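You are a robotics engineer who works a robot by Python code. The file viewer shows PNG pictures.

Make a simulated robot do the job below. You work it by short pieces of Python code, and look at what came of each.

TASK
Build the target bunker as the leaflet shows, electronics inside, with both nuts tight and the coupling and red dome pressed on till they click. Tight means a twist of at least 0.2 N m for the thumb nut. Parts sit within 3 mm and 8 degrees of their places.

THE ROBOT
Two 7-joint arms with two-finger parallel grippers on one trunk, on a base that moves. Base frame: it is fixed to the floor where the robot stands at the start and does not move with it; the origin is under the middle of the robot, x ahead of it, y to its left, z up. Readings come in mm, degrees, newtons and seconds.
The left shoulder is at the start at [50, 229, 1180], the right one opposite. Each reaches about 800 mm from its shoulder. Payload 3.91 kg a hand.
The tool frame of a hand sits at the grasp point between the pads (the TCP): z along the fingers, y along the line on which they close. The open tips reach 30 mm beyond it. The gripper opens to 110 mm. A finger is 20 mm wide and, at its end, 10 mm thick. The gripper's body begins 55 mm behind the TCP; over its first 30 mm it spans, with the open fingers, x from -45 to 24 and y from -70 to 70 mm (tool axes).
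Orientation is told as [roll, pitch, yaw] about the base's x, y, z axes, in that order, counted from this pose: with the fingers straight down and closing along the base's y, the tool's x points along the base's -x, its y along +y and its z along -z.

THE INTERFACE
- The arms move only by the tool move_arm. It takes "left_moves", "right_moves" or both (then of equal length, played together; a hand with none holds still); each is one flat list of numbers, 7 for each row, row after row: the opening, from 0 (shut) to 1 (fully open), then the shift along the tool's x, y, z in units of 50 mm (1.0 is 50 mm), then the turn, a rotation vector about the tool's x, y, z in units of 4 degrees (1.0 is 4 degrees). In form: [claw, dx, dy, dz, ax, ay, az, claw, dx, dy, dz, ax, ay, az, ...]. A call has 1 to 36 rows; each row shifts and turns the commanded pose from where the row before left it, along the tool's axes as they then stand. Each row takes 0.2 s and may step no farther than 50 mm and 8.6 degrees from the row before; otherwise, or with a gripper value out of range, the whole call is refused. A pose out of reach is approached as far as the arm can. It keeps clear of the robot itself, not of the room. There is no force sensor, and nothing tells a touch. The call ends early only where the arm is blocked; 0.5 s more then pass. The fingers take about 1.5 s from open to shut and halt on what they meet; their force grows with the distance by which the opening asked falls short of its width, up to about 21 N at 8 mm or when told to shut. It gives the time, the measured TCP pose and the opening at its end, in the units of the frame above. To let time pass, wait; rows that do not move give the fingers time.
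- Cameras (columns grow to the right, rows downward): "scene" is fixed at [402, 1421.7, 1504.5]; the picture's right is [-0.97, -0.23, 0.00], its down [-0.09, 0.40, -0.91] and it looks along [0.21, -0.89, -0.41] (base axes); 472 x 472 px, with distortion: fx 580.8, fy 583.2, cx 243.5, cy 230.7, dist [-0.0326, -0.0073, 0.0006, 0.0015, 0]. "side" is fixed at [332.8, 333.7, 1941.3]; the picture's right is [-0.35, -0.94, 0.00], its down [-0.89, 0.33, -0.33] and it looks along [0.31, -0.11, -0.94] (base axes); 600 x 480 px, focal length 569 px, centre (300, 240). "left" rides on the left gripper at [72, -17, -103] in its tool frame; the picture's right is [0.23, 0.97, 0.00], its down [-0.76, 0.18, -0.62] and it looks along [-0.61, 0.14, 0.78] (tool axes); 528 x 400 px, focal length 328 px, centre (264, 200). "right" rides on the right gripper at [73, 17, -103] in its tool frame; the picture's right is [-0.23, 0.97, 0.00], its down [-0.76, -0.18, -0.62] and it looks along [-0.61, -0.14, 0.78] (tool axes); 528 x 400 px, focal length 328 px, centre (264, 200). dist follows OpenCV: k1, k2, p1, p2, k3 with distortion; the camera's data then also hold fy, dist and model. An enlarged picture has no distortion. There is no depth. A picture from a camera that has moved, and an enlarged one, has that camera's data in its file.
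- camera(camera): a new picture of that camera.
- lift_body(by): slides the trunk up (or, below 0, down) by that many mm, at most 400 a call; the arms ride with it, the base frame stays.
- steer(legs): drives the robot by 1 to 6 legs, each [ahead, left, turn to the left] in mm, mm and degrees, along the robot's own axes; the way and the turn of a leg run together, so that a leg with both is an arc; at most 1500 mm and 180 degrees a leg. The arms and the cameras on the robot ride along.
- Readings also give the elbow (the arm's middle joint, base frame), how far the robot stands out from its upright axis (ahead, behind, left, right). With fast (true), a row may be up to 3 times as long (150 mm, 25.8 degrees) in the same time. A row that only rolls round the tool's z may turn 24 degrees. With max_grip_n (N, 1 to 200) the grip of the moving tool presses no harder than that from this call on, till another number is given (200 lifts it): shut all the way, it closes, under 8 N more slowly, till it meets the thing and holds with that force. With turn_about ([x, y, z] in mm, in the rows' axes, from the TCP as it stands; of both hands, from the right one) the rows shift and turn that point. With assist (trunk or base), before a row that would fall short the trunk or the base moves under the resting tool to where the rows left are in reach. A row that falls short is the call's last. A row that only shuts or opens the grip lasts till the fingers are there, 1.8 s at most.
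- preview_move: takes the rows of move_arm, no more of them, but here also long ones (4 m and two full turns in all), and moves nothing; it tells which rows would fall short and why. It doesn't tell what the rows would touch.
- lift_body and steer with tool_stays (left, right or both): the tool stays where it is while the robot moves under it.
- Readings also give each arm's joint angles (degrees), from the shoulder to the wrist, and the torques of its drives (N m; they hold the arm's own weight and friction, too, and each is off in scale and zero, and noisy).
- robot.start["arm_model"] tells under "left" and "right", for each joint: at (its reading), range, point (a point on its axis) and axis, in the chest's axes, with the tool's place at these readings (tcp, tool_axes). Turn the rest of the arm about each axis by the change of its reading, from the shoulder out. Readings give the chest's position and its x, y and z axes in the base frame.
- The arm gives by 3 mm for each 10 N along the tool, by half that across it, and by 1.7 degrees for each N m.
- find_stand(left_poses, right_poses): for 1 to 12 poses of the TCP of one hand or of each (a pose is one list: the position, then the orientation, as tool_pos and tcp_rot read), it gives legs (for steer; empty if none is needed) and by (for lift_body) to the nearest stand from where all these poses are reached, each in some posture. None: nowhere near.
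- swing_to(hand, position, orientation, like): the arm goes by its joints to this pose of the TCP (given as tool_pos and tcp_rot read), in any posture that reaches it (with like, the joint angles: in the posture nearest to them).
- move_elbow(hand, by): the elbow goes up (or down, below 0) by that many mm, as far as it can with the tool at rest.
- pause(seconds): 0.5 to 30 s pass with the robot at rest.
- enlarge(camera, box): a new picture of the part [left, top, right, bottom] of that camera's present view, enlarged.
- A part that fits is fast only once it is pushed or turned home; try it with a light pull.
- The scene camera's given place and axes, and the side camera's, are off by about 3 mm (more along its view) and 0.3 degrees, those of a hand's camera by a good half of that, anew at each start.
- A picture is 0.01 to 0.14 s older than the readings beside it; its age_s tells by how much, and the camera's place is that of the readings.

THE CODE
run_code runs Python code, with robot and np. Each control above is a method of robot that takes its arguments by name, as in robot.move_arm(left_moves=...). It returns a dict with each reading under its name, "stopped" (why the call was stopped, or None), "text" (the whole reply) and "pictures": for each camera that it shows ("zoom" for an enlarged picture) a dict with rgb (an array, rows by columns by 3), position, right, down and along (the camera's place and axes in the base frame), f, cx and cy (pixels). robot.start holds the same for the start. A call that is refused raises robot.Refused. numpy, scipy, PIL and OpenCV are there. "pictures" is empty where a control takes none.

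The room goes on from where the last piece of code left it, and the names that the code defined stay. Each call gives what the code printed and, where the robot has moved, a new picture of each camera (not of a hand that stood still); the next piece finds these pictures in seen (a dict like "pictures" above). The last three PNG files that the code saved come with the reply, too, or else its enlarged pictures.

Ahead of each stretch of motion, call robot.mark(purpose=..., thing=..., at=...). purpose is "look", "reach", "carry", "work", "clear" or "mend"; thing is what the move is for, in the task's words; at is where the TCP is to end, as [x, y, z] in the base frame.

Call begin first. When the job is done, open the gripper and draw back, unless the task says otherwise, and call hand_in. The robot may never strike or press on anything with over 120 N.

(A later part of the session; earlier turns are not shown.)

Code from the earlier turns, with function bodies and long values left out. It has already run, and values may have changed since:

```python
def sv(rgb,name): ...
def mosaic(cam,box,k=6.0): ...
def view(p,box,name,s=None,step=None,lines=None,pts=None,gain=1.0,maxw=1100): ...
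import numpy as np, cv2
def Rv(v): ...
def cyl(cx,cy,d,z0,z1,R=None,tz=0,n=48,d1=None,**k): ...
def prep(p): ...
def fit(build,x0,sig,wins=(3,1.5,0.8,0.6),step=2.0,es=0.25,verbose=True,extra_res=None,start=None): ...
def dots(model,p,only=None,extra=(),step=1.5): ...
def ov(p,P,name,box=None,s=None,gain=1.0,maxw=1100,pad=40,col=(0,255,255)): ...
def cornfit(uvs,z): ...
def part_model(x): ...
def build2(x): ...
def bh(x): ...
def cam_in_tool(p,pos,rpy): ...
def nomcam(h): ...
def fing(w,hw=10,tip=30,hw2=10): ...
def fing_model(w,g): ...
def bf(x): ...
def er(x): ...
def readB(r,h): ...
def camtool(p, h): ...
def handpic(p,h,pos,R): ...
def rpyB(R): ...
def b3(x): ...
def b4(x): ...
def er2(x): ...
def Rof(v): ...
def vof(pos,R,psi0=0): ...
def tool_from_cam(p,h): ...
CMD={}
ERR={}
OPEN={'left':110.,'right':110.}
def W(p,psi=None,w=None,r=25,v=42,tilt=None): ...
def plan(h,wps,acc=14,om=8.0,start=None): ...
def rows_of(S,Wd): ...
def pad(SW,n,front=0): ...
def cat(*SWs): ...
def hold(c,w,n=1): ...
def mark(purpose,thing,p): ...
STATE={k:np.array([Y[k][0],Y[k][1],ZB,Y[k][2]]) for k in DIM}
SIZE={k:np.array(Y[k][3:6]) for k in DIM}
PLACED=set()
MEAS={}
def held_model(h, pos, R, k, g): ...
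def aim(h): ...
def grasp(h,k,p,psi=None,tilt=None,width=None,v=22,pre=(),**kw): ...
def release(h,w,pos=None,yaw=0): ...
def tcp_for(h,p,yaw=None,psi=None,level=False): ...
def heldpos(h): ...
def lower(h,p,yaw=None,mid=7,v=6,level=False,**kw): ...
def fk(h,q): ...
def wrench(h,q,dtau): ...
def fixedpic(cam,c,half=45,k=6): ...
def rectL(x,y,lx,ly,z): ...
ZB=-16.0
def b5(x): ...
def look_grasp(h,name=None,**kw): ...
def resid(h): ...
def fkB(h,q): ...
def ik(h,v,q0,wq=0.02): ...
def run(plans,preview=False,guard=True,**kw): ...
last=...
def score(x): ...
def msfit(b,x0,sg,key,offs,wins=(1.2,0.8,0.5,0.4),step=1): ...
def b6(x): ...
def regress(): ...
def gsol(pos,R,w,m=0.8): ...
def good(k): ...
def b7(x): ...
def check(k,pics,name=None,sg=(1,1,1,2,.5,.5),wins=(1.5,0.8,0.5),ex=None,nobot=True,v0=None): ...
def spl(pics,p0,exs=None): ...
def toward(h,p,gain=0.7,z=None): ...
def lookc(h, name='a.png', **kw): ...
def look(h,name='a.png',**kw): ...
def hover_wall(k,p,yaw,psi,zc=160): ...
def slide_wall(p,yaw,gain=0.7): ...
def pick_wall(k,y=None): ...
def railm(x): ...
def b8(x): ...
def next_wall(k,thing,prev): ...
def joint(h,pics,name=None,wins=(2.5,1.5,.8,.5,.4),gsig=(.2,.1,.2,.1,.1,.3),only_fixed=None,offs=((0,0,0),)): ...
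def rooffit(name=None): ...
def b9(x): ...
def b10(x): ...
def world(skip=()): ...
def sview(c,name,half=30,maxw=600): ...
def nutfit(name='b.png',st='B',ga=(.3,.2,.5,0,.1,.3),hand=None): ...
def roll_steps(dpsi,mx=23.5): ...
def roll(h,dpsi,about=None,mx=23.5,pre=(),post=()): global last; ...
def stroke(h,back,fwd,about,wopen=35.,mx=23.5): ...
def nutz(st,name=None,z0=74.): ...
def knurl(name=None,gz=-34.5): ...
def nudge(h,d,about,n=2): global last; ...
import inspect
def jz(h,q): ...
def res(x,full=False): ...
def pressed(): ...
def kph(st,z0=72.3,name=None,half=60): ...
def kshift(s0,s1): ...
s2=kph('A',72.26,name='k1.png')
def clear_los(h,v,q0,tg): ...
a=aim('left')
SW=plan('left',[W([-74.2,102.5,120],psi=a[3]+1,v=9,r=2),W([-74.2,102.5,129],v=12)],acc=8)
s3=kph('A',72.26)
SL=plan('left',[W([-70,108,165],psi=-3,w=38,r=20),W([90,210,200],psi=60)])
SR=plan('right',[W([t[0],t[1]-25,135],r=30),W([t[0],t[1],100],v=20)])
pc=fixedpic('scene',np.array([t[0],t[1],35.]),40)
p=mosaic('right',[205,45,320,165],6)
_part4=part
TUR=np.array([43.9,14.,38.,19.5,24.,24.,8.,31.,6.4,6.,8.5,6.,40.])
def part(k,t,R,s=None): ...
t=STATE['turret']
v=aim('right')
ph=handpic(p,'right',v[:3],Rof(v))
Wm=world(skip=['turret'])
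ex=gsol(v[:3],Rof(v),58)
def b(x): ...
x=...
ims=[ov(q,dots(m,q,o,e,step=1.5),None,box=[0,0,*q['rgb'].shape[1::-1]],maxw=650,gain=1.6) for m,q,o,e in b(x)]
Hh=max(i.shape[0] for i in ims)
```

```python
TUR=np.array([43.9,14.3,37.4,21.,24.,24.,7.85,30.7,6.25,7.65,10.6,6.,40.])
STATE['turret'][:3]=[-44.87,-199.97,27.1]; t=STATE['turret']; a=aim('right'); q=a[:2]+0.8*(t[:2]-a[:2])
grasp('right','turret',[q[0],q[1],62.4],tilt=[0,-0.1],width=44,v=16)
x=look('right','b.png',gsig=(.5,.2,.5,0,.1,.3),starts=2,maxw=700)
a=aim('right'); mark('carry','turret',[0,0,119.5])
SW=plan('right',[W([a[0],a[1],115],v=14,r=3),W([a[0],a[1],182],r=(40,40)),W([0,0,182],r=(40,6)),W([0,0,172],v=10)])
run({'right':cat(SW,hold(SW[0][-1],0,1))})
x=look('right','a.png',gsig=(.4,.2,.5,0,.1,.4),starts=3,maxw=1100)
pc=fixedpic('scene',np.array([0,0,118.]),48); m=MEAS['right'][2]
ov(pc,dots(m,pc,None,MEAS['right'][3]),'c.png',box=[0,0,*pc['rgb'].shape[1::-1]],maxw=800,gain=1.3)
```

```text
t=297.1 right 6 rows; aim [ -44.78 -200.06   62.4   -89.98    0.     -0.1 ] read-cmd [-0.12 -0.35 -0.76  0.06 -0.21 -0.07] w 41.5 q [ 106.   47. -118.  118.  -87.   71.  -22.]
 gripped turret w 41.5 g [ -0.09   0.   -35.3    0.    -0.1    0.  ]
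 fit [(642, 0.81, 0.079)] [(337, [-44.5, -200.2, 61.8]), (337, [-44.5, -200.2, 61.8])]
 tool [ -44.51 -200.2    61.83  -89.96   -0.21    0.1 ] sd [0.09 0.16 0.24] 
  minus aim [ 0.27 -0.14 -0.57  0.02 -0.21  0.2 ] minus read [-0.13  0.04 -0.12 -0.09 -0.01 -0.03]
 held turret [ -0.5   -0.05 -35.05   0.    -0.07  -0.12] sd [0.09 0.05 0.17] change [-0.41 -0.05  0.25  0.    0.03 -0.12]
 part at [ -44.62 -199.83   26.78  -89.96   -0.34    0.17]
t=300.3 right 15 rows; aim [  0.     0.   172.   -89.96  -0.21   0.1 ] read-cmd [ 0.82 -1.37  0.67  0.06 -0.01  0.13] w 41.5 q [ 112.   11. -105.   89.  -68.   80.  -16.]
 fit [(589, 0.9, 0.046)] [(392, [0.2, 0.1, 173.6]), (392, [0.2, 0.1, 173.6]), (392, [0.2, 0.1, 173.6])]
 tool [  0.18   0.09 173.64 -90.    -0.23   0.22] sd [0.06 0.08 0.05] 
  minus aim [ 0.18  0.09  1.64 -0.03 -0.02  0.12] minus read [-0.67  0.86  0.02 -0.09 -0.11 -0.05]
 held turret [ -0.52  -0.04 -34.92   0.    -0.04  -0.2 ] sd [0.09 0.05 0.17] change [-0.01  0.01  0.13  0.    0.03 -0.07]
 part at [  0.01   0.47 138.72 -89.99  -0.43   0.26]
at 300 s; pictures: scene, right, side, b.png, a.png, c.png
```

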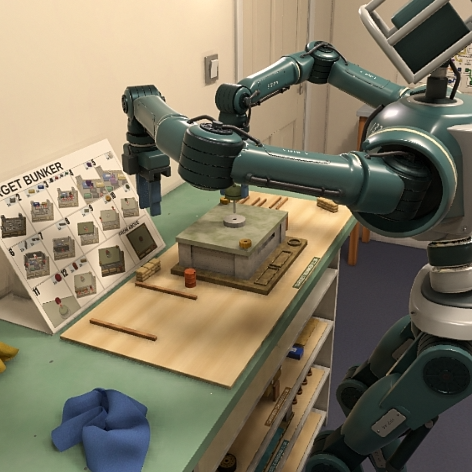

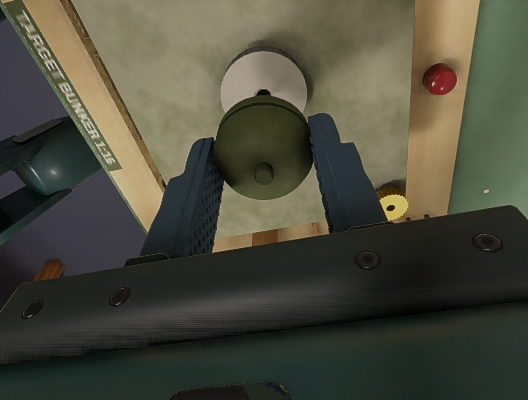

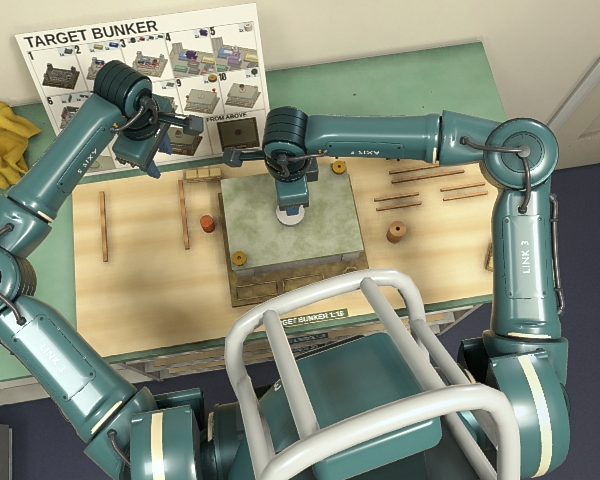

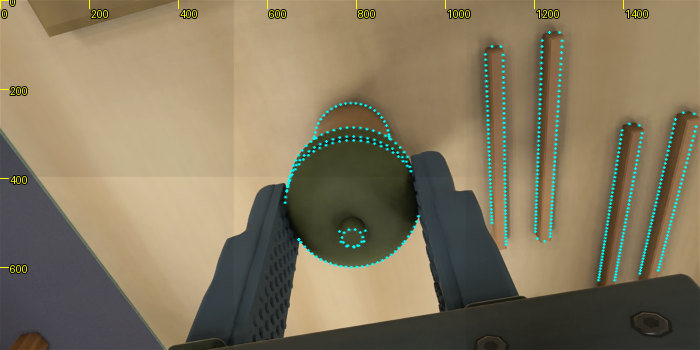

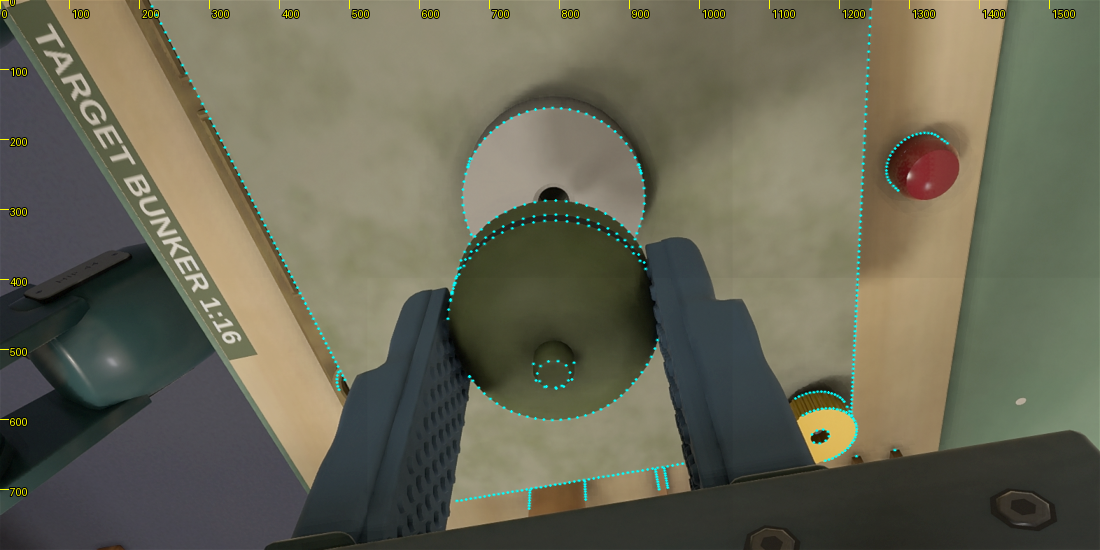

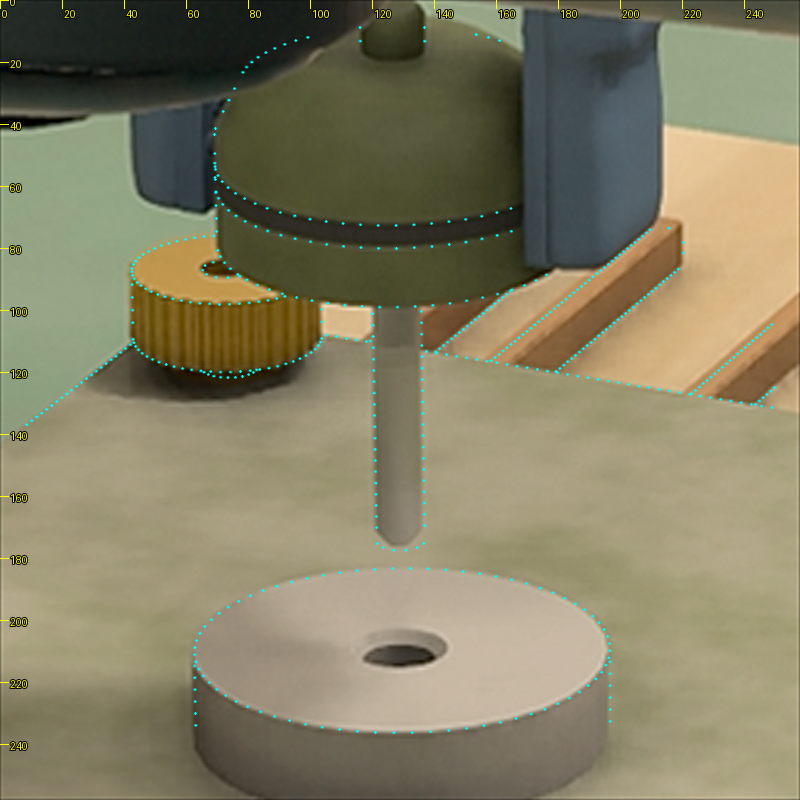

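```python
tF=np.array(last['right_joint torques']); 
q=toward('right',[-0.1,-0.05,0],0.8,97.5); tp,ps,tilt=tcp_for('right',q,level=True); print(tp,tilt)
SW=plan('right',[W(tp+[0,0,28],tilt=tilt,v=7,r=2),W(tp,v=8)],acc=5); run({'right':cat(SW,hold(SW[0][-1],0,1))})
x=look('right','a.png',gsig=(.3,.2,.4,0,.1,.3),starts=3,maxw=900)
pc=fixedpic('scene',np.array([0,0,100.]),40); x=joint('right',[pc],'c.png',gsig=(.3,.2,.4,0,.1,.3),wins=(1.2,.8,.5,.4))
```

```text
[ -0.07  -0.58 132.41] [ 0.2  -0.04]
t=302.0 right 8 rows; aim [ -0.07  -0.58 132.41 -90.     0.2   -0.04] read-cmd [ 0.95 -0.1  -0.2   0.06 -0.04  0.09] w 41.5 q [ 109.   11. -109.   91.  -71.   75.  -15.]
 fit [(387, 0.98, 0.033)] [(299, [-0.2, 0.0, 132.1]), (299, [-0.2, 0.0, 132.1]), (299, [-0.2, 0.0, 132.1])]
 tool [ -0.2    0.01 132.15 -90.03   0.39  -0.05] sd [0.07 0.07 0.05] 
  minus aim [-0.13  0.59 -0.27 -0.03  0.19 -0.01] minus read [-1.    0.34  0.59 -0.12 -0.03 -0.01]
 held turret [ -0.54  -0.02 -34.88   0.    -0.03  -0.2 ] sd [0.09 0.05 0.16] change [-0.03  0.02  0.04  0.    0.02 -0.01]
 part at [ -0.19   0.79  97.27 -90.03   0.18  -0.02]
 joint [(386, 0.97, 0.047), (137, 0.81, 0.133)] tool [ -0.07   0.11 132.13 -90.03   0.34   0.02] sd [0.06 0.07 0.04 0.03 0.04 0.03] g [ -0.61   0.05 -34.84   0.     0.02  -0.16]
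 part at [ -0.03   0.92  97.29 -90.03   0.18   0.  ]
at 302 s; pictures: scene, right, side, a.png, c.png
```

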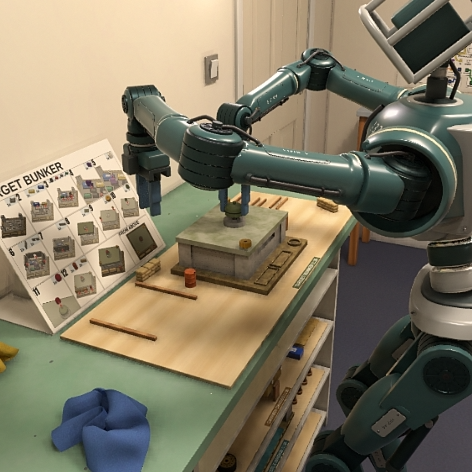

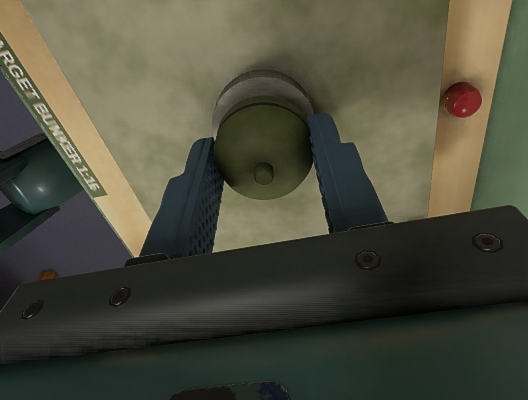

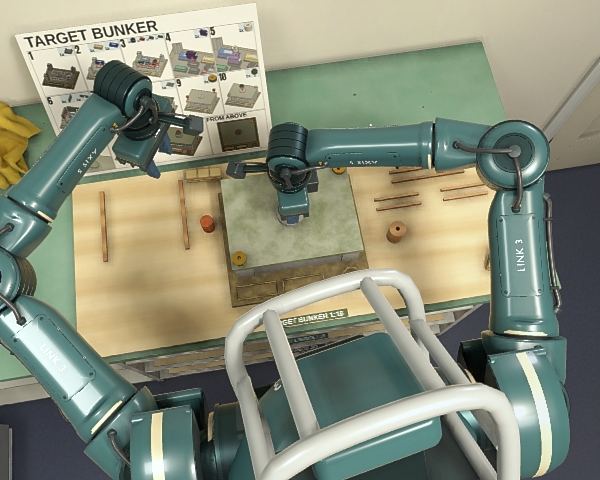

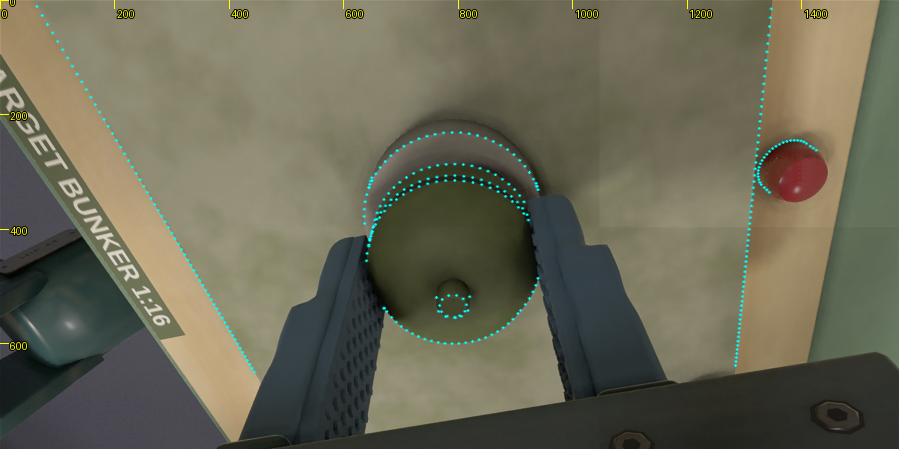

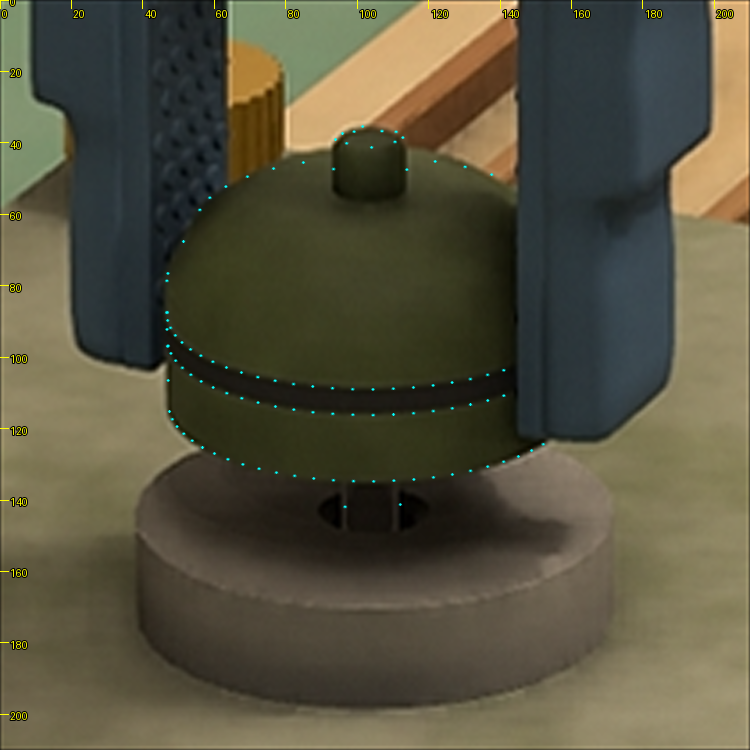

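```python
tF=np.array(last['right_joint torques']); rF=vof(*readB(last,'right'),CMD['right'][3])-CMD['right']
def pressedR():
    t=np.array(last['right_joint torques']); j=jz('right',last['right_joint angles'])[1]; r=vof(*readB(last,'right'),CMD['right'][3])-CMD['right']-rF
    print(' F by drives %.1f %.1f'%(-(t-tF)[0]/j[0]/.89,-(t-tF)[2]/j[2]/.89),'give',r,'tq',t,'w',last['right_grip_width'])
q=toward('right',[-0.1,-0.1,0],0.8,83.0); tp,ps,tilt=tcp_for('right',q,level=True)
SW=plan('right',[W(tp+[0,0,11],tilt=tilt,v=4,r=1),W(tp,v=3.5)],acc=4); run({'right':cat(SW,hold(SW[0][-1],0,1))}); pressedR()
keep=ERR['right'].copy(); x=lookc('right','a.png',gsig=(.3,.2,.6,0,.1,.3),starts=3,maxw=900)
pc=fixedpic('scene',np.array([0,0,100.]),40); x=joint('right',[pc],'c.png',gsig=(.3,.2,.6,0,.1,.3),wins=(1.2,.8,.5,.4)); print('give',ERR['right']-keep); HP=heldpos('right'); ERR['right']=keep
```

```text
t=303.3 right 6 rows; aim [ -0.12  -0.6  117.84 -90.03   0.16   0.02] read-cmd [-0.17 -0.13  2.29 -0.04  0.14 -0.  ] w 41.5 q [ 108.   10. -110.   91.  -72.   74.  -15.]
 F by drives 5.5 5.5 give [-1.13 -0.03  2.49 -0.1   0.18 -0.1 ] tq [11.75  0.9   5.18 -1.66  0.13 -0.13  0.07] w 41.5
 fit [(361, 0.98, 0.027)] [(284, [-0.8, -0.8, 120.1]), (284, [-0.8, -0.8, 120.1]), (283, [-0.8, -0.8, 120.1])]
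 tool [ -0.78  -0.85 120.08 -90.02   0.3   -0.11] sd [0.08 0.07 0.04] 
  minus aim [-0.66 -0.25  0.68  0.01  0.14 -0.13] minus read [-0.61  0.44  0.75 -0.05 -0.06  0.01]
 held turret [ -0.57  -0.   -34.84   0.     0.02  -0.22] sd [0.09 0.05 0.17] change [ 0.04 -0.05  0.01  0.    0.01 -0.06]
 part at [ -0.72  -0.1   85.24 -90.02   0.08  -0.13]
  give [-0.66 -0.25  2.24] turn [ 0.01  0.14 -0.13] -> about 7 N
 joint [(363, 0.97, 0.043), (130, 0.81, 0.14)] tool [ -0.63  -0.76 120.04 -90.02   0.24  -0.02] sd [0.06 0.07 0.04 0.03 0.04 0.04] g [ -0.46  -0.01 -35.16   0.     0.03  -0.17]
 part at [ -0.63  -0.15  84.88 -90.02   0.06  -0.04]
give [-0.51 -0.16  2.2   0.01  0.08 -0.03]
at 303 s; pictures: scene, right, side, a.png, c.png
```

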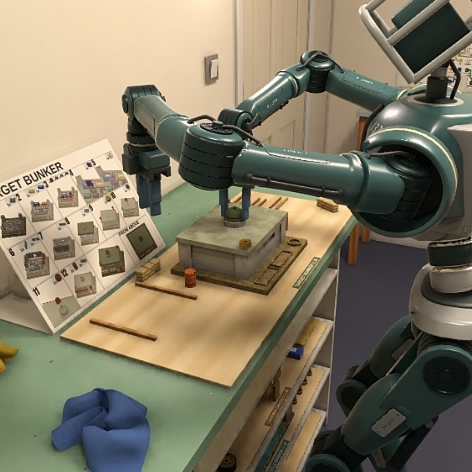

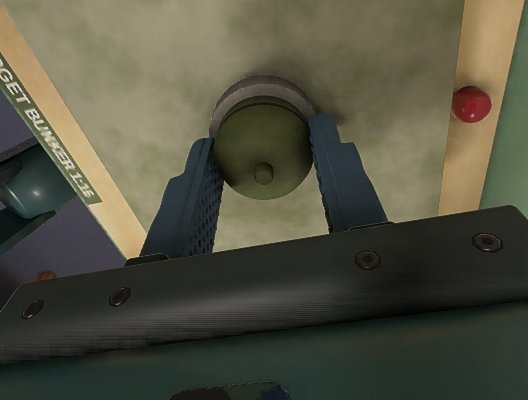

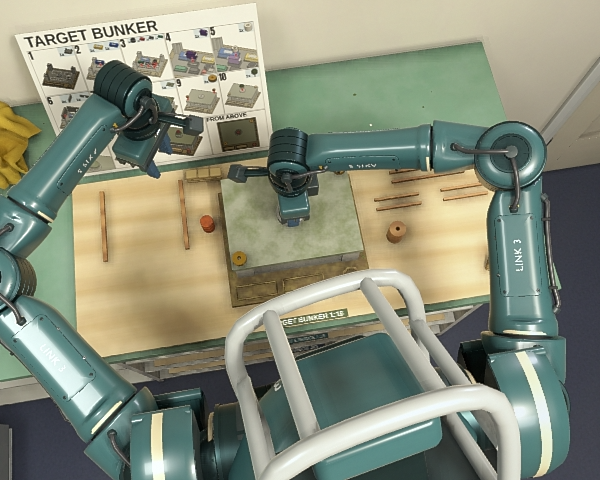

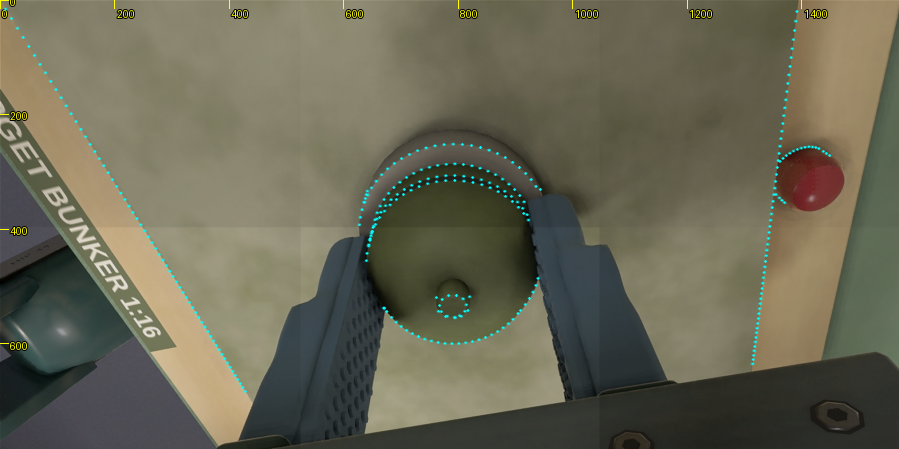

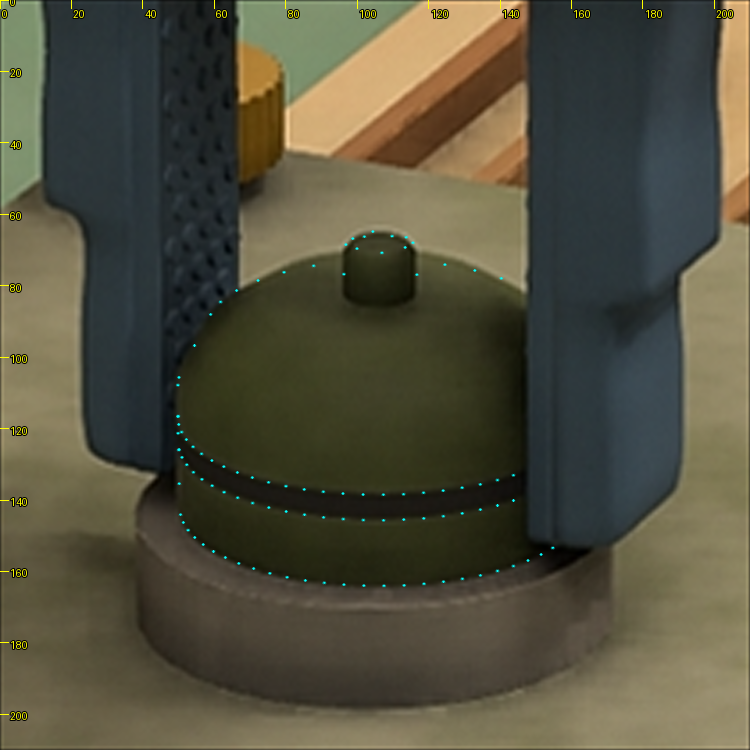

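```python
d=STATE['dome']; mark('clear','turret',[0,0,165])
SW=cat(hold(CMD['right'],0,0),release('right',54,pos=[-0.3,-0.1,85.0])) if False else release('right',54,pos=[-0.3,-0.1,85.0])
OPEN['right']=54.
S2=plan('right',[W([-0.1,-0.6,135],v=14)],acc=9)
run({'right':cat(SW,S2)})
mark('reach','red dome',[d[0],d[1],19])
SW=plan('right',[W([0,-0.6,168],r=(16,25)),W([d[0],d[1],160],psi=-14,w=36,r=(40,40)),W([d[0],d[1],52],psi=-8,v=30)])
run({'right':cat(SW,hold(SW[0][-1],36,1))})
x=look('right','a.png',free=['dome'],starts=3,maxw=1100)
p=mosaic('right',[215,80,310,175],6); view(p,None,'b.png',maxw=600,gain=1.3)
pc=fixedpic('scene',np.array([0,0,100.]),40); v=check('turret',[pc],'c.png',sg=(.5,.5,1,0,.3,.3))
```

```text
t=304.7 right 4 rows; aim [ -0.1   -0.6  135.   -90.03   0.16   0.02] read-cmd [ 0.12 -0.17 -0.07  0.06  0.24 -0.1 ] w 53.7 q [ 109.   11. -108.   91.  -71.   76.  -15.]
t=308.5 right 17 rows; aim [141.98 -54.12  52.    -8.     0.16   0.02] read-cmd [-0.82 -0.54 -0.17  0.13  0.11 -0.14] w 35.6 q [  91.    6. -105.   53.  -80.   78. -126.]
 fit [(180, 0.84, 0.067)] [(105, [140.7, -55.3, 51.9]), (104, [140.9, -55.2, 51.5]), (32, [141.3, -55.1, 52.0])]
 tool [140.75 -55.31  51.93  -7.89   0.31  -0.28] sd [0.16 0.56 0.57] 
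  minus aim [-1.23 -1.19 -0.07  0.11  0.15 -0.3 ] minus read [-0.27 -0.49  0.1  -0.09  0.02 -0.12]
  dome [142.15 -54.19 -16.     0.  ] change [ 0.17 -0.07  0.    0.  ]
fit (n,inlier,med): [(195, 0.88, 0.106)]
 check turret [ -0.48  -0.05  84.63 -90.03  -0.02  -0.03] sd [0.2  0.43 0.2  0.   0.2  0.16]
at 308 s; pictures: scene, right, side, a.png, b.png, c.png
```

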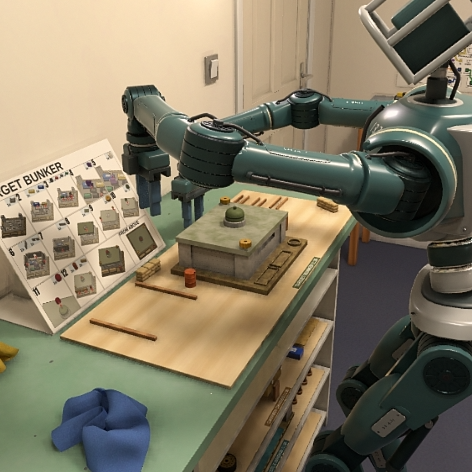

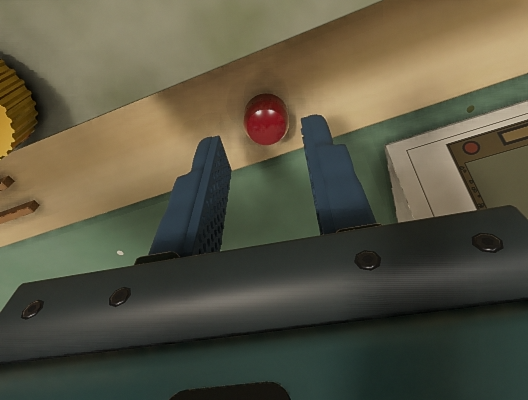

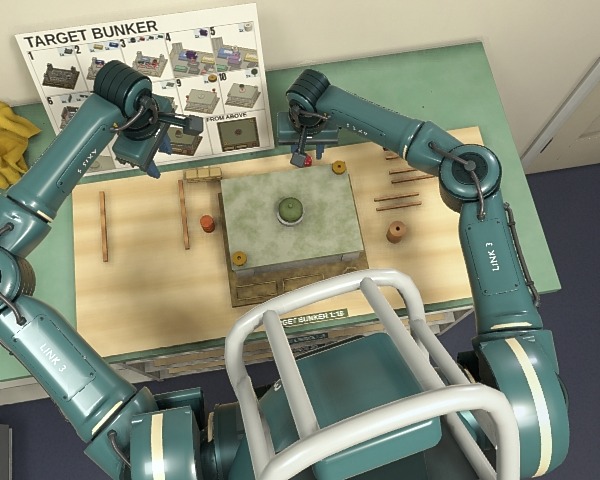

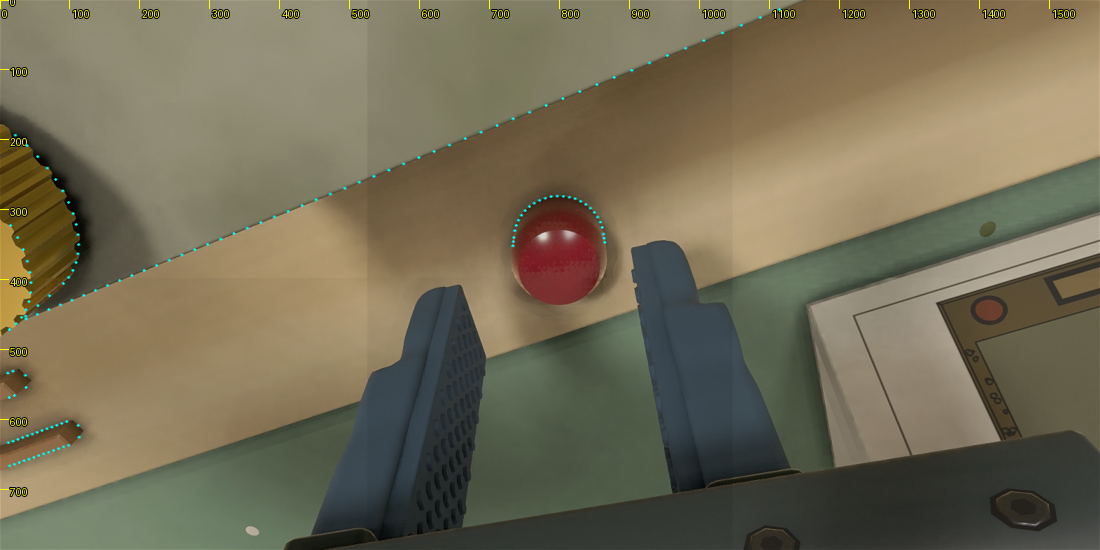

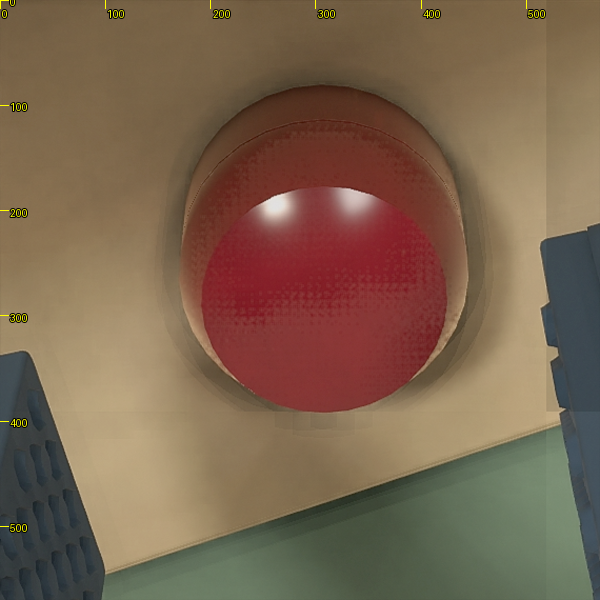

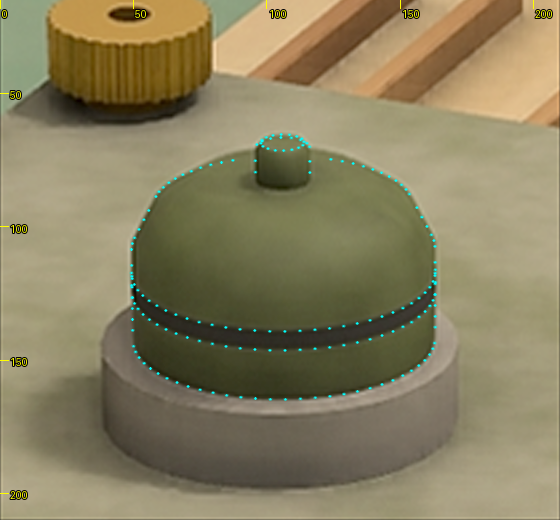

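```python
STATE['turret'][:3]=[-0.4,-0.1,84.8]
_part5=part
DOM=np.array([23.8,15.,19.,20.,7.])
def part(k,t,R,s=None):
    if k=='dome':
        s=DOM if s is None else s; kw=dict(R=R,tz=t[2]); x,y=t[:2]
        return {'dome':cyl(x,y,s[0],0,s[1],use='BS,VS,TS',n=48,**kw),
                'dome_c':cyl(x,y,s[0],s[1],s[3],d1=s[2],use='top',n=48,**kw)}
    return _part5(k,t,R,s)
d=STATE['dome']; v=aim('right'); ph=handpic(p,'right',v[:3],Rof(v)); prep(ph); Wm=world(skip=['dome'])
def b(x):
    m={**Wm,**part('dome',np.r_[x['p'],ZB],np.eye(3),x['s'])}; return [(m,ph,lambda n:n.startswith('dome'),())]
x=fit(b,dict(p=d[:2].copy(),s=DOM.copy()),dict(p=[.5,.5],s=[.3,2,1,2,0]),wins=(2,1.5,1,.6,.4,.3),step=.7); print(x['p'],x['s'],x['_sd']['s'])
m,q,o,e=b(x)[0]; ov(q,dots(m,q,o,e,step=1),'a.png',box=[0,0,*q['rgb'].shape[1::-1]],maxw=650,gain=1.4)
XD=x
```

```text
fit (n,inlier,med): [(113, 0.99, 0.016)]
[142.25 -54.34] [23.92 12.04 19.96 16.4   7.  ] [0.11 0.38 0.08 0.24 0.  ]
at 308 s; pictures: a.png
```

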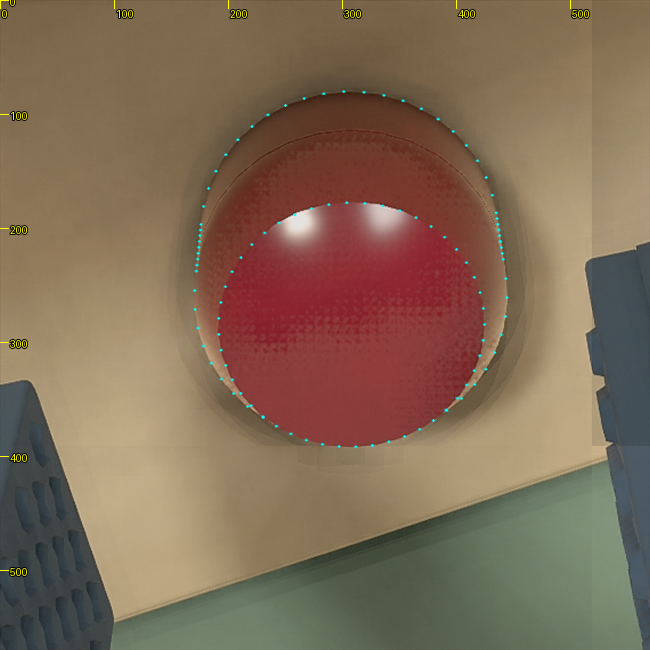

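```python
DOM=np.array([23.9,12.,19.96,16.4,7.]); STATE['dome'][:2]=XD['p']; d=STATE['dome']; a=aim('right'); q=a[:2]+0.8*(d[:2]-a[:2])
grasp('right','dome',[q[0],q[1],ZB+34.9],tilt=[0.05,-0.05],width=24,v=16)
a=aim('right'); mark('carry','red dome',[-0.4,-0.1,144])
SW=plan('right',[W([a[0],a[1],175],psi=-8,r=(45,45)),W([-0.4,-0.1,172],psi=-65,r=(40,8)),W([-0.4,-0.1,159],v=10)])
run({'right':cat(SW,hold(SW[0][-1],0,1))})
x=look('right','a.png',gsig=(.6,.2,.5,0,.1,.4),starts=3,maxw=1100)
pc=fixedpic('scene',np.array([0,0,116.]),36); x=joint('right',[pc],'c.png',gsig=(.4,.2,.5,0,.1,.4),wins=(1.2,.8,.5,.4))
```

```text
t=310.3 right 6 rows; aim [141.95 -54.53  18.9   -7.89   0.05  -0.05] read-cmd [0.58 1.02 0.06 0.13 0.14 0.16] w 23.0 q [  88.    4. -106.   49.  -81.   76. -128.]
 gripped dome w 23.0 g [  0.25   0.   -34.9    0.    -0.06   0.04]
t=313.5 right 15 rows; aim [ -0.4   -0.1  159.   -65.     0.05  -0.05] read-cmd [-0.84 -0.14  1.86  0.35  0.05 -0.27] w 23.0 q [ 110.   11. -105.   90.  -70.   80.  -41.]
 fit [(508, 0.9, 0.04)] [(336, [0.4, 0.6, 159.9]), (336, [0.4, 0.6, 159.9]), (337, [0.4, 0.6, 159.9])]
 tool [  0.39   0.6  159.87 -64.78  -0.2    0.15] sd [0.07 0.06 0.05] 
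  minus aim [ 0.79  0.7   0.87  0.22 -0.25  0.2 ] minus read [-0.06  0.24  0.06 -0.1  -0.13  0.22]
 held dome [ -0.86  -0.07 -35.09   0.    -0.05  -0.15] sd [0.15 0.06 0.27] change [-1.11 -0.07 -0.19  0.    0.   -0.19]
 part at [ -0.14   1.23 124.77 -64.78  -0.36   0.14]
 joint [(506, 0.92, 0.043), (70, 0.77, 0.121)] tool [  0.55   0.61 159.88 -64.79  -0.19   0.22] sd [0.07 0.06 0.05 0.02 0.03 0.03] g [ -1.06  -0.02 -34.7    0.    -0.04  -0.2 ]
 part at [ -0.06   1.44 125.18 -64.79  -0.39   0.17]
at 314 s; pictures: scene, right, side, a.png, c.png
```

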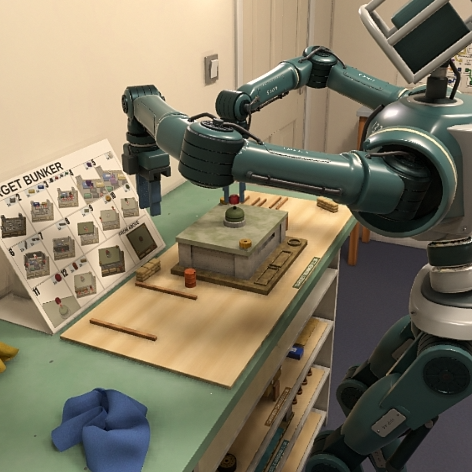

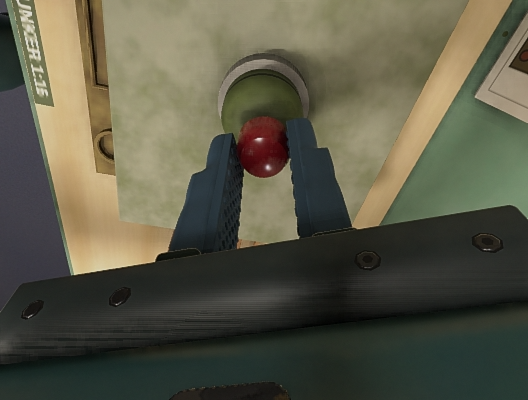

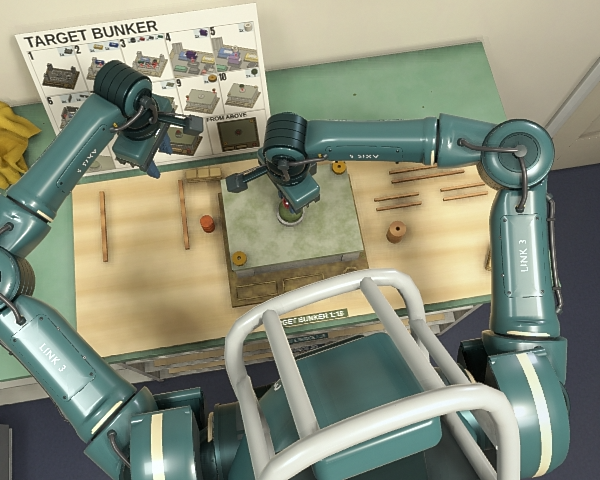

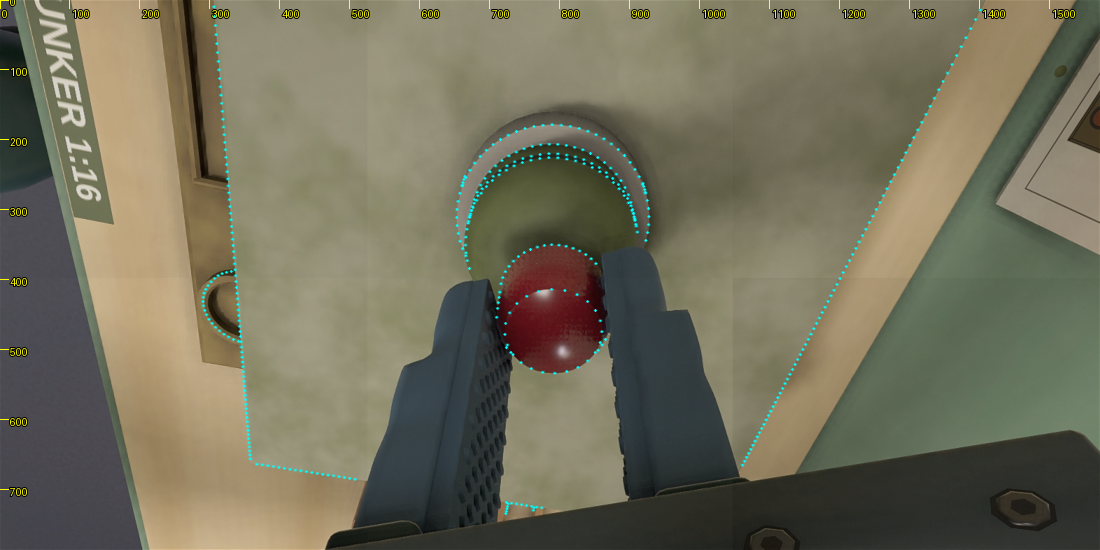

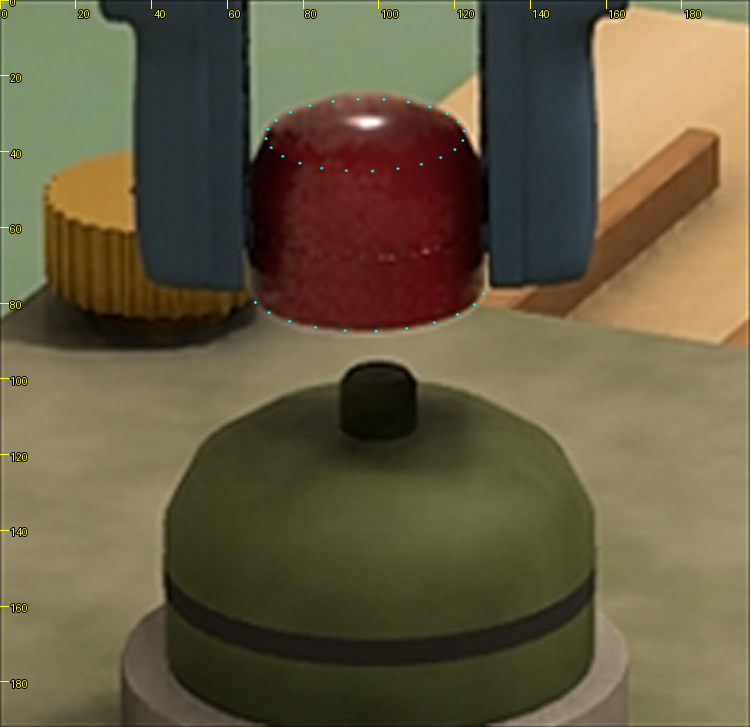

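```python
q=toward('right',[-0.4,-0.1,0],0.85,110.0); tp,ps,tilt=tcp_for('right',q,level=True)
tF=np.array(last['right_joint torques']); rF=vof(*readB(last,'right'),CMD['right'][3])-CMD['right']
SW=plan('right',[W(tp+[0,0,8],tilt=tilt,v=4,r=1),W(tp,v=2.5)],acc=4); run({'right':cat(SW,hold(SW[0][-1],0,1))}); pressedR()
def domefit():
    keep=ERR['right'].copy(); x=lookc('right',None,gsig=(.3,.2,.8,0,.1,.3),starts=3)
    pc=fixedpic('scene',np.array([0,0,110.]),36); x=joint('right',[pc],'c.png',gsig=(.3,.2,.8,0,.1,.3),wins=(1.2,.8,.5,.4)); print('give',ERR['right']-keep); hp=heldpos('right'); ERR['right']=keep
    v=check('turret',[pc],None,sg=(.4,.3,1,0,.3,.3),ex=[gsol(x['t'][:3],Rof(x['t']),last['right_grip_width'],1.5)+[cyl(hp[0],hp[1],25,hp[2]-1,hp[2]+20)]]); print('dome - turret',hp[:3]-v[:3]); return hp,v
hp,v=domefit()
```

```text
t=315.0 right 7 rows; aim [  0.15  -0.94 144.7  -64.79   0.2    0.05] read-cmd [-0.67 -0.58  1.44  0.34  0.19 -0.28] w 23.0 q [ 108.   12. -106.   91.  -72.   78.  -40.]
 F by drives 1.7 2.2 give [ 0.17 -0.44 -0.42 -0.    0.15 -0.02] tq [12.69  1.62  6.05 -1.89  0.24 -0.09  0.06] w 23.0
 fit [(469, 0.95, 0.035)] [(351, [-0.0, -1.0, 145.4]), (351, [-0.0, -1.0, 145.4]), (351, [-0.0, -1.0, 145.4])]
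 tool [ -0.02  -0.96 145.38 -64.74   0.55  -0.05] sd [0.06 0.05 0.04] 
  minus aim [-0.17 -0.02  0.78  0.05  0.35 -0.1 ] minus read [ 0.24  0.1   0.42 -0.09  0.06  0.22]
 held dome [ -0.98  -0.05 -34.84   0.    -0.05  -0.23] sd [0.15 0.06 0.28] change [ 0.07 -0.03 -0.14  0.   -0.   -0.03]
 part at [ -0.46   0.25 110.55 -64.74   0.32  -0.11]
  give [-0.17 -0.02  0.68] turn [ 0.05  0.35 -0.1 ] -> about 2 N
 joint [(469, 0.95, 0.036), (72, 0.71, 0.105)] tool [  0.06  -0.97 145.39 -64.75   0.57  -0.01] sd [0.06 0.05 0.04 0.02 0.04 0.03] g [ -0.9   -0.07 -35.     0.    -0.06  -0.25]
 part at [ -0.38   0.16 110.4  -64.75   0.32  -0.06]
give [-0.09 -0.04  0.69  0.04  0.38 -0.06]
fit (n,inlier,med): [(142, 0.97, 0.098)]
 check turret [ -0.25  -0.01  84.53 -90.03   0.07   0.03] sd [0.14 0.28 0.16 0.   0.24 0.2 ]
dome - turret [-0.13  0.17 25.87]
at 315 s; pictures: scene, right, side, c.png
```

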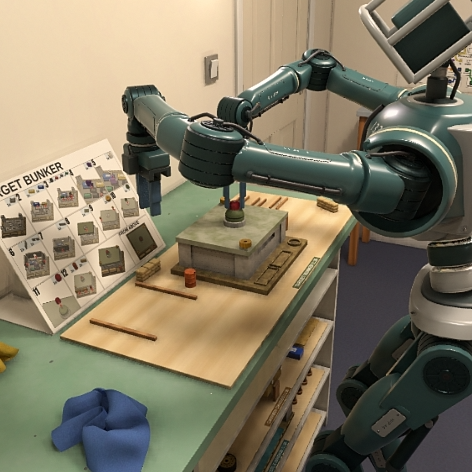

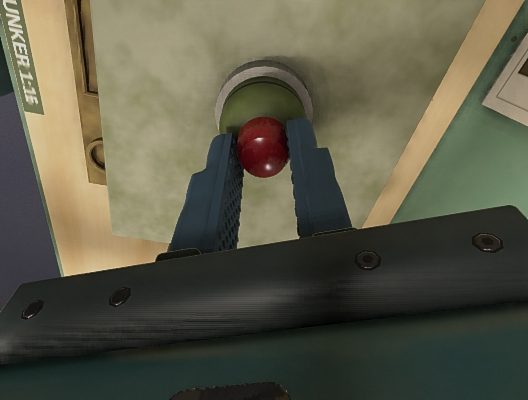

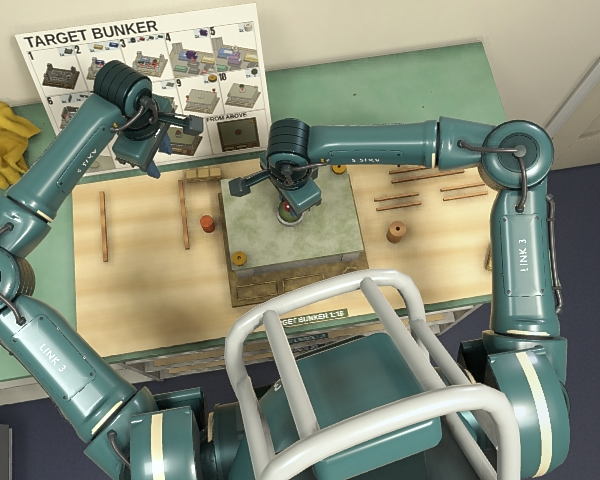

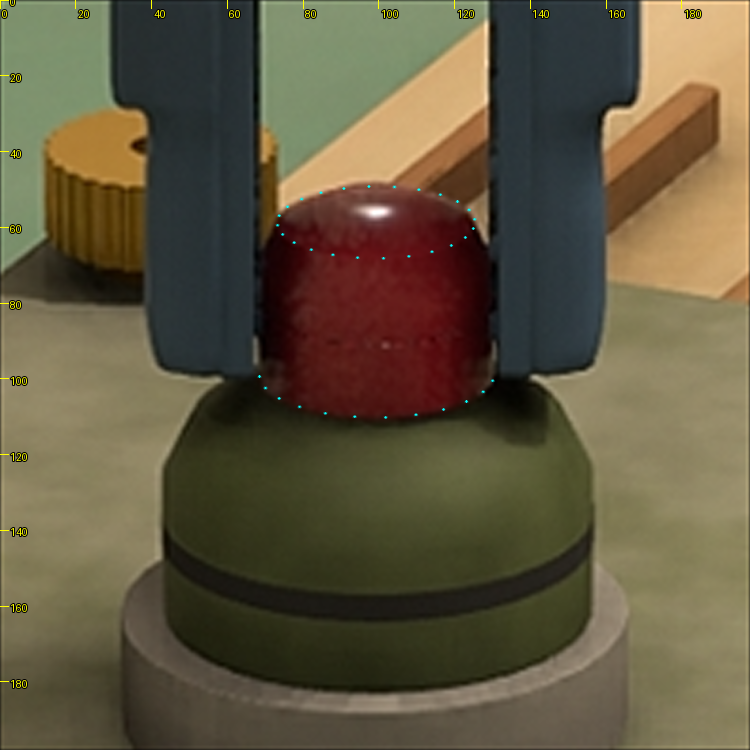

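```python
mark('work','red dome',[0,-1,144])
a=aim('right'); z0=a[2]
SW=plan('right',[W(a[:3]+[0,0,-9.5],v=3)],acc=4); run({'right':cat(SW,hold(SW[0][-1],0,1))}); pressedR()
hp2,v2=domefit()
```

```text
t=316.2 right 5 rows; aim [  0.15  -0.94 135.2  -64.79   0.2    0.05] read-cmd [-0.33 -0.72  7.64  0.24  0.46 -0.38] w 23.3 q [ 108.   12. -106.   91.  -72.   77.  -40.]
 F by drives 16.1 16.6 give [ 0.5  -0.58  5.78 -0.1   0.41 -0.11] tq [ 7.68 -0.83  2.18 -0.48  0.18 -0.38  0.05] w 23.3
 fit [(461, 0.95, 0.039)] [(334, [-0.2, -1.1, 141.7]), (334, [-0.2, -1.1, 141.7]), (334, [-0.2, -1.1, 141.7])]
 tool [ -0.17  -1.06 141.71 -64.87   0.73  -0.27] sd [0.06 0.05 0.04] 
  minus aim [-0.32 -0.13  0.41 -0.08  0.53 -0.32] minus read [-0.36  0.52 -0.09 -0.07 -0.    0.15]
 held dome [ -0.56  -0.08 -32.5    0.    -0.08  -0.25] sd [0.16 0.07 0.29] change [ 0.34 -0.01  2.5   0.   -0.02 -0.01]
 part at [ -0.32  -0.18 109.22 -64.87   0.46  -0.31]
  give [-0.32 -0.13  6.52] turn [-0.08  0.53 -0.32] -> about 22 N
 joint [(463, 0.95, 0.038), (72, 0.62, 0.227)] tool [ -0.13  -1.05 141.72 -64.87   0.73  -0.25] sd [0.06 0.05 0.04 0.02 0.04 0.03] g [ -0.59  -0.05 -32.39   0.    -0.11  -0.39]
 part at [ -0.28  -0.13 109.33 -64.87   0.33  -0.31]
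give [-0.28 -0.12  6.52 -0.08  0.53 -0.3 ]
fit (n,inlier,med): [(135, 0.97, 0.084)]
 check turret [ -0.06   0.05  84.47 -90.03   0.03   0.04] sd [0.14 0.28 0.16 0.   0.24 0.2 ]
dome - turret [-0.22 -0.19 24.86]
at 316 s; pictures: scene, right, side, c.png
```

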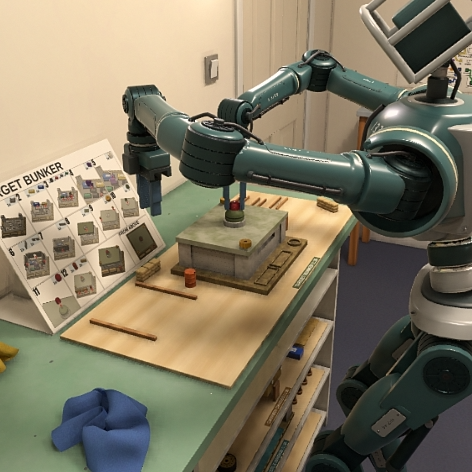

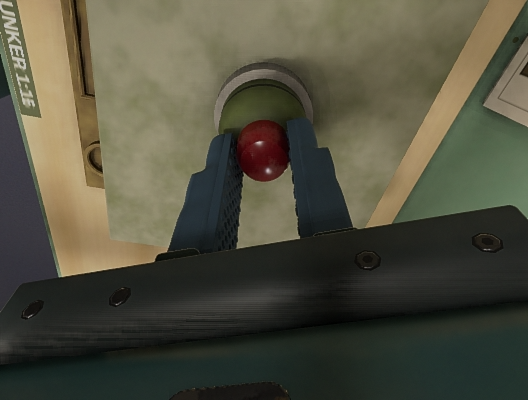

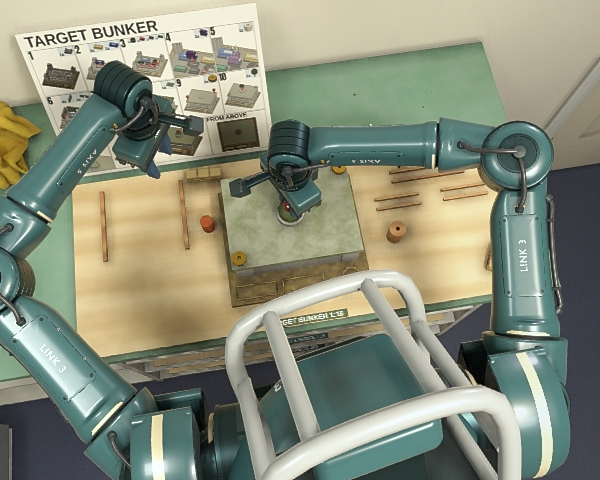

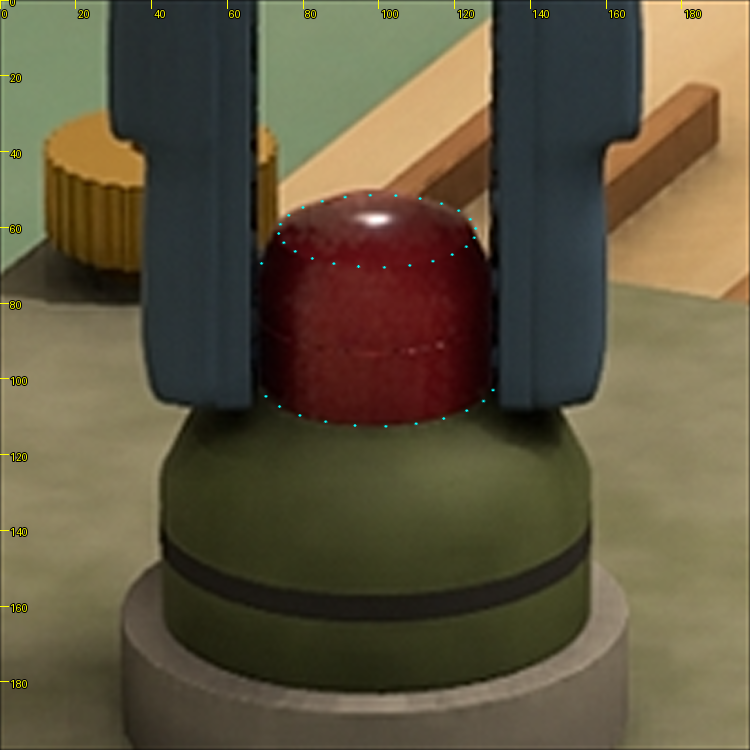

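```python
a=aim('right')
SW=plan('right',[W([a[0],a[1],145.2],v=4)],acc=4); run({'right':cat(SW,hold(SW[0][-1],0,1))}); pressedR()
keepT=STATE['turret'].copy(); PLACED.discard('turret'); STATE['turret'][2]=87.5
pc=fixedpic('scene',np.array([0,0,110.]),36); v=aim('right')
ex=[gsol(v[:3],Rof(v),23,2)+[cyl(0,0,25,111,135)]]
for z in (84.6,86,87.5,88.5):
    vv=check('turret',[pc],'c.png' if z==87.5 else None,sg=(.4,.3,2,0,.3,.3),ex=ex,v0=[-.2,0,z,0,0,0])
STATE['turret']=keepT; PLACED.add('turret'); view(pc,None,'b.png',maxw=750)
```

```text
t=317.4 right 5 rows; aim [  0.15  -0.94 145.2  -64.79   0.2    0.05] read-cmd [ 0.29 -0.8   0.24  0.24  0.29 -0.02] w 22.9 q [ 108.   12. -106.   91.  -72.   78.  -40.]
 F by drives -2.0 -1.0 give [ 1.13 -0.66 -1.62 -0.1   0.24  0.25] tq [13.98  1.79  6.89 -1.6   0.26 -0.04  0.11] w 22.9
fit (n,inlier,med): [(139, 0.59, 0.089)]
 check turret [-0.16  0.01 84.37  0.   -0.12  0.05] sd [0.14 0.28 0.18 0.   0.27 0.23]
fit (n,inlier,med): [(135, 0.95, 0.048)]
 check turret [-0.19  0.03 87.17  0.   -0.    0.05] sd [0.14 0.28 0.16 0.   0.24 0.2 ]
fit (n,inlier,med): [(135, 0.95, 0.048)]
 check turret [-0.19  0.04 87.18  0.   -0.01  0.05] sd [0.14 0.28 0.16 0.   0.24 0.2 ]
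fit (n,inlier,med): [(135, 0.95, 0.047)]
 check turret [-0.2   0.05 87.19  0.   -0.02  0.04] sd [0.14 0.28 0.16 0.   0.24 0.2 ]
at 317 s; pictures: scene, side, c.png, b.png
```

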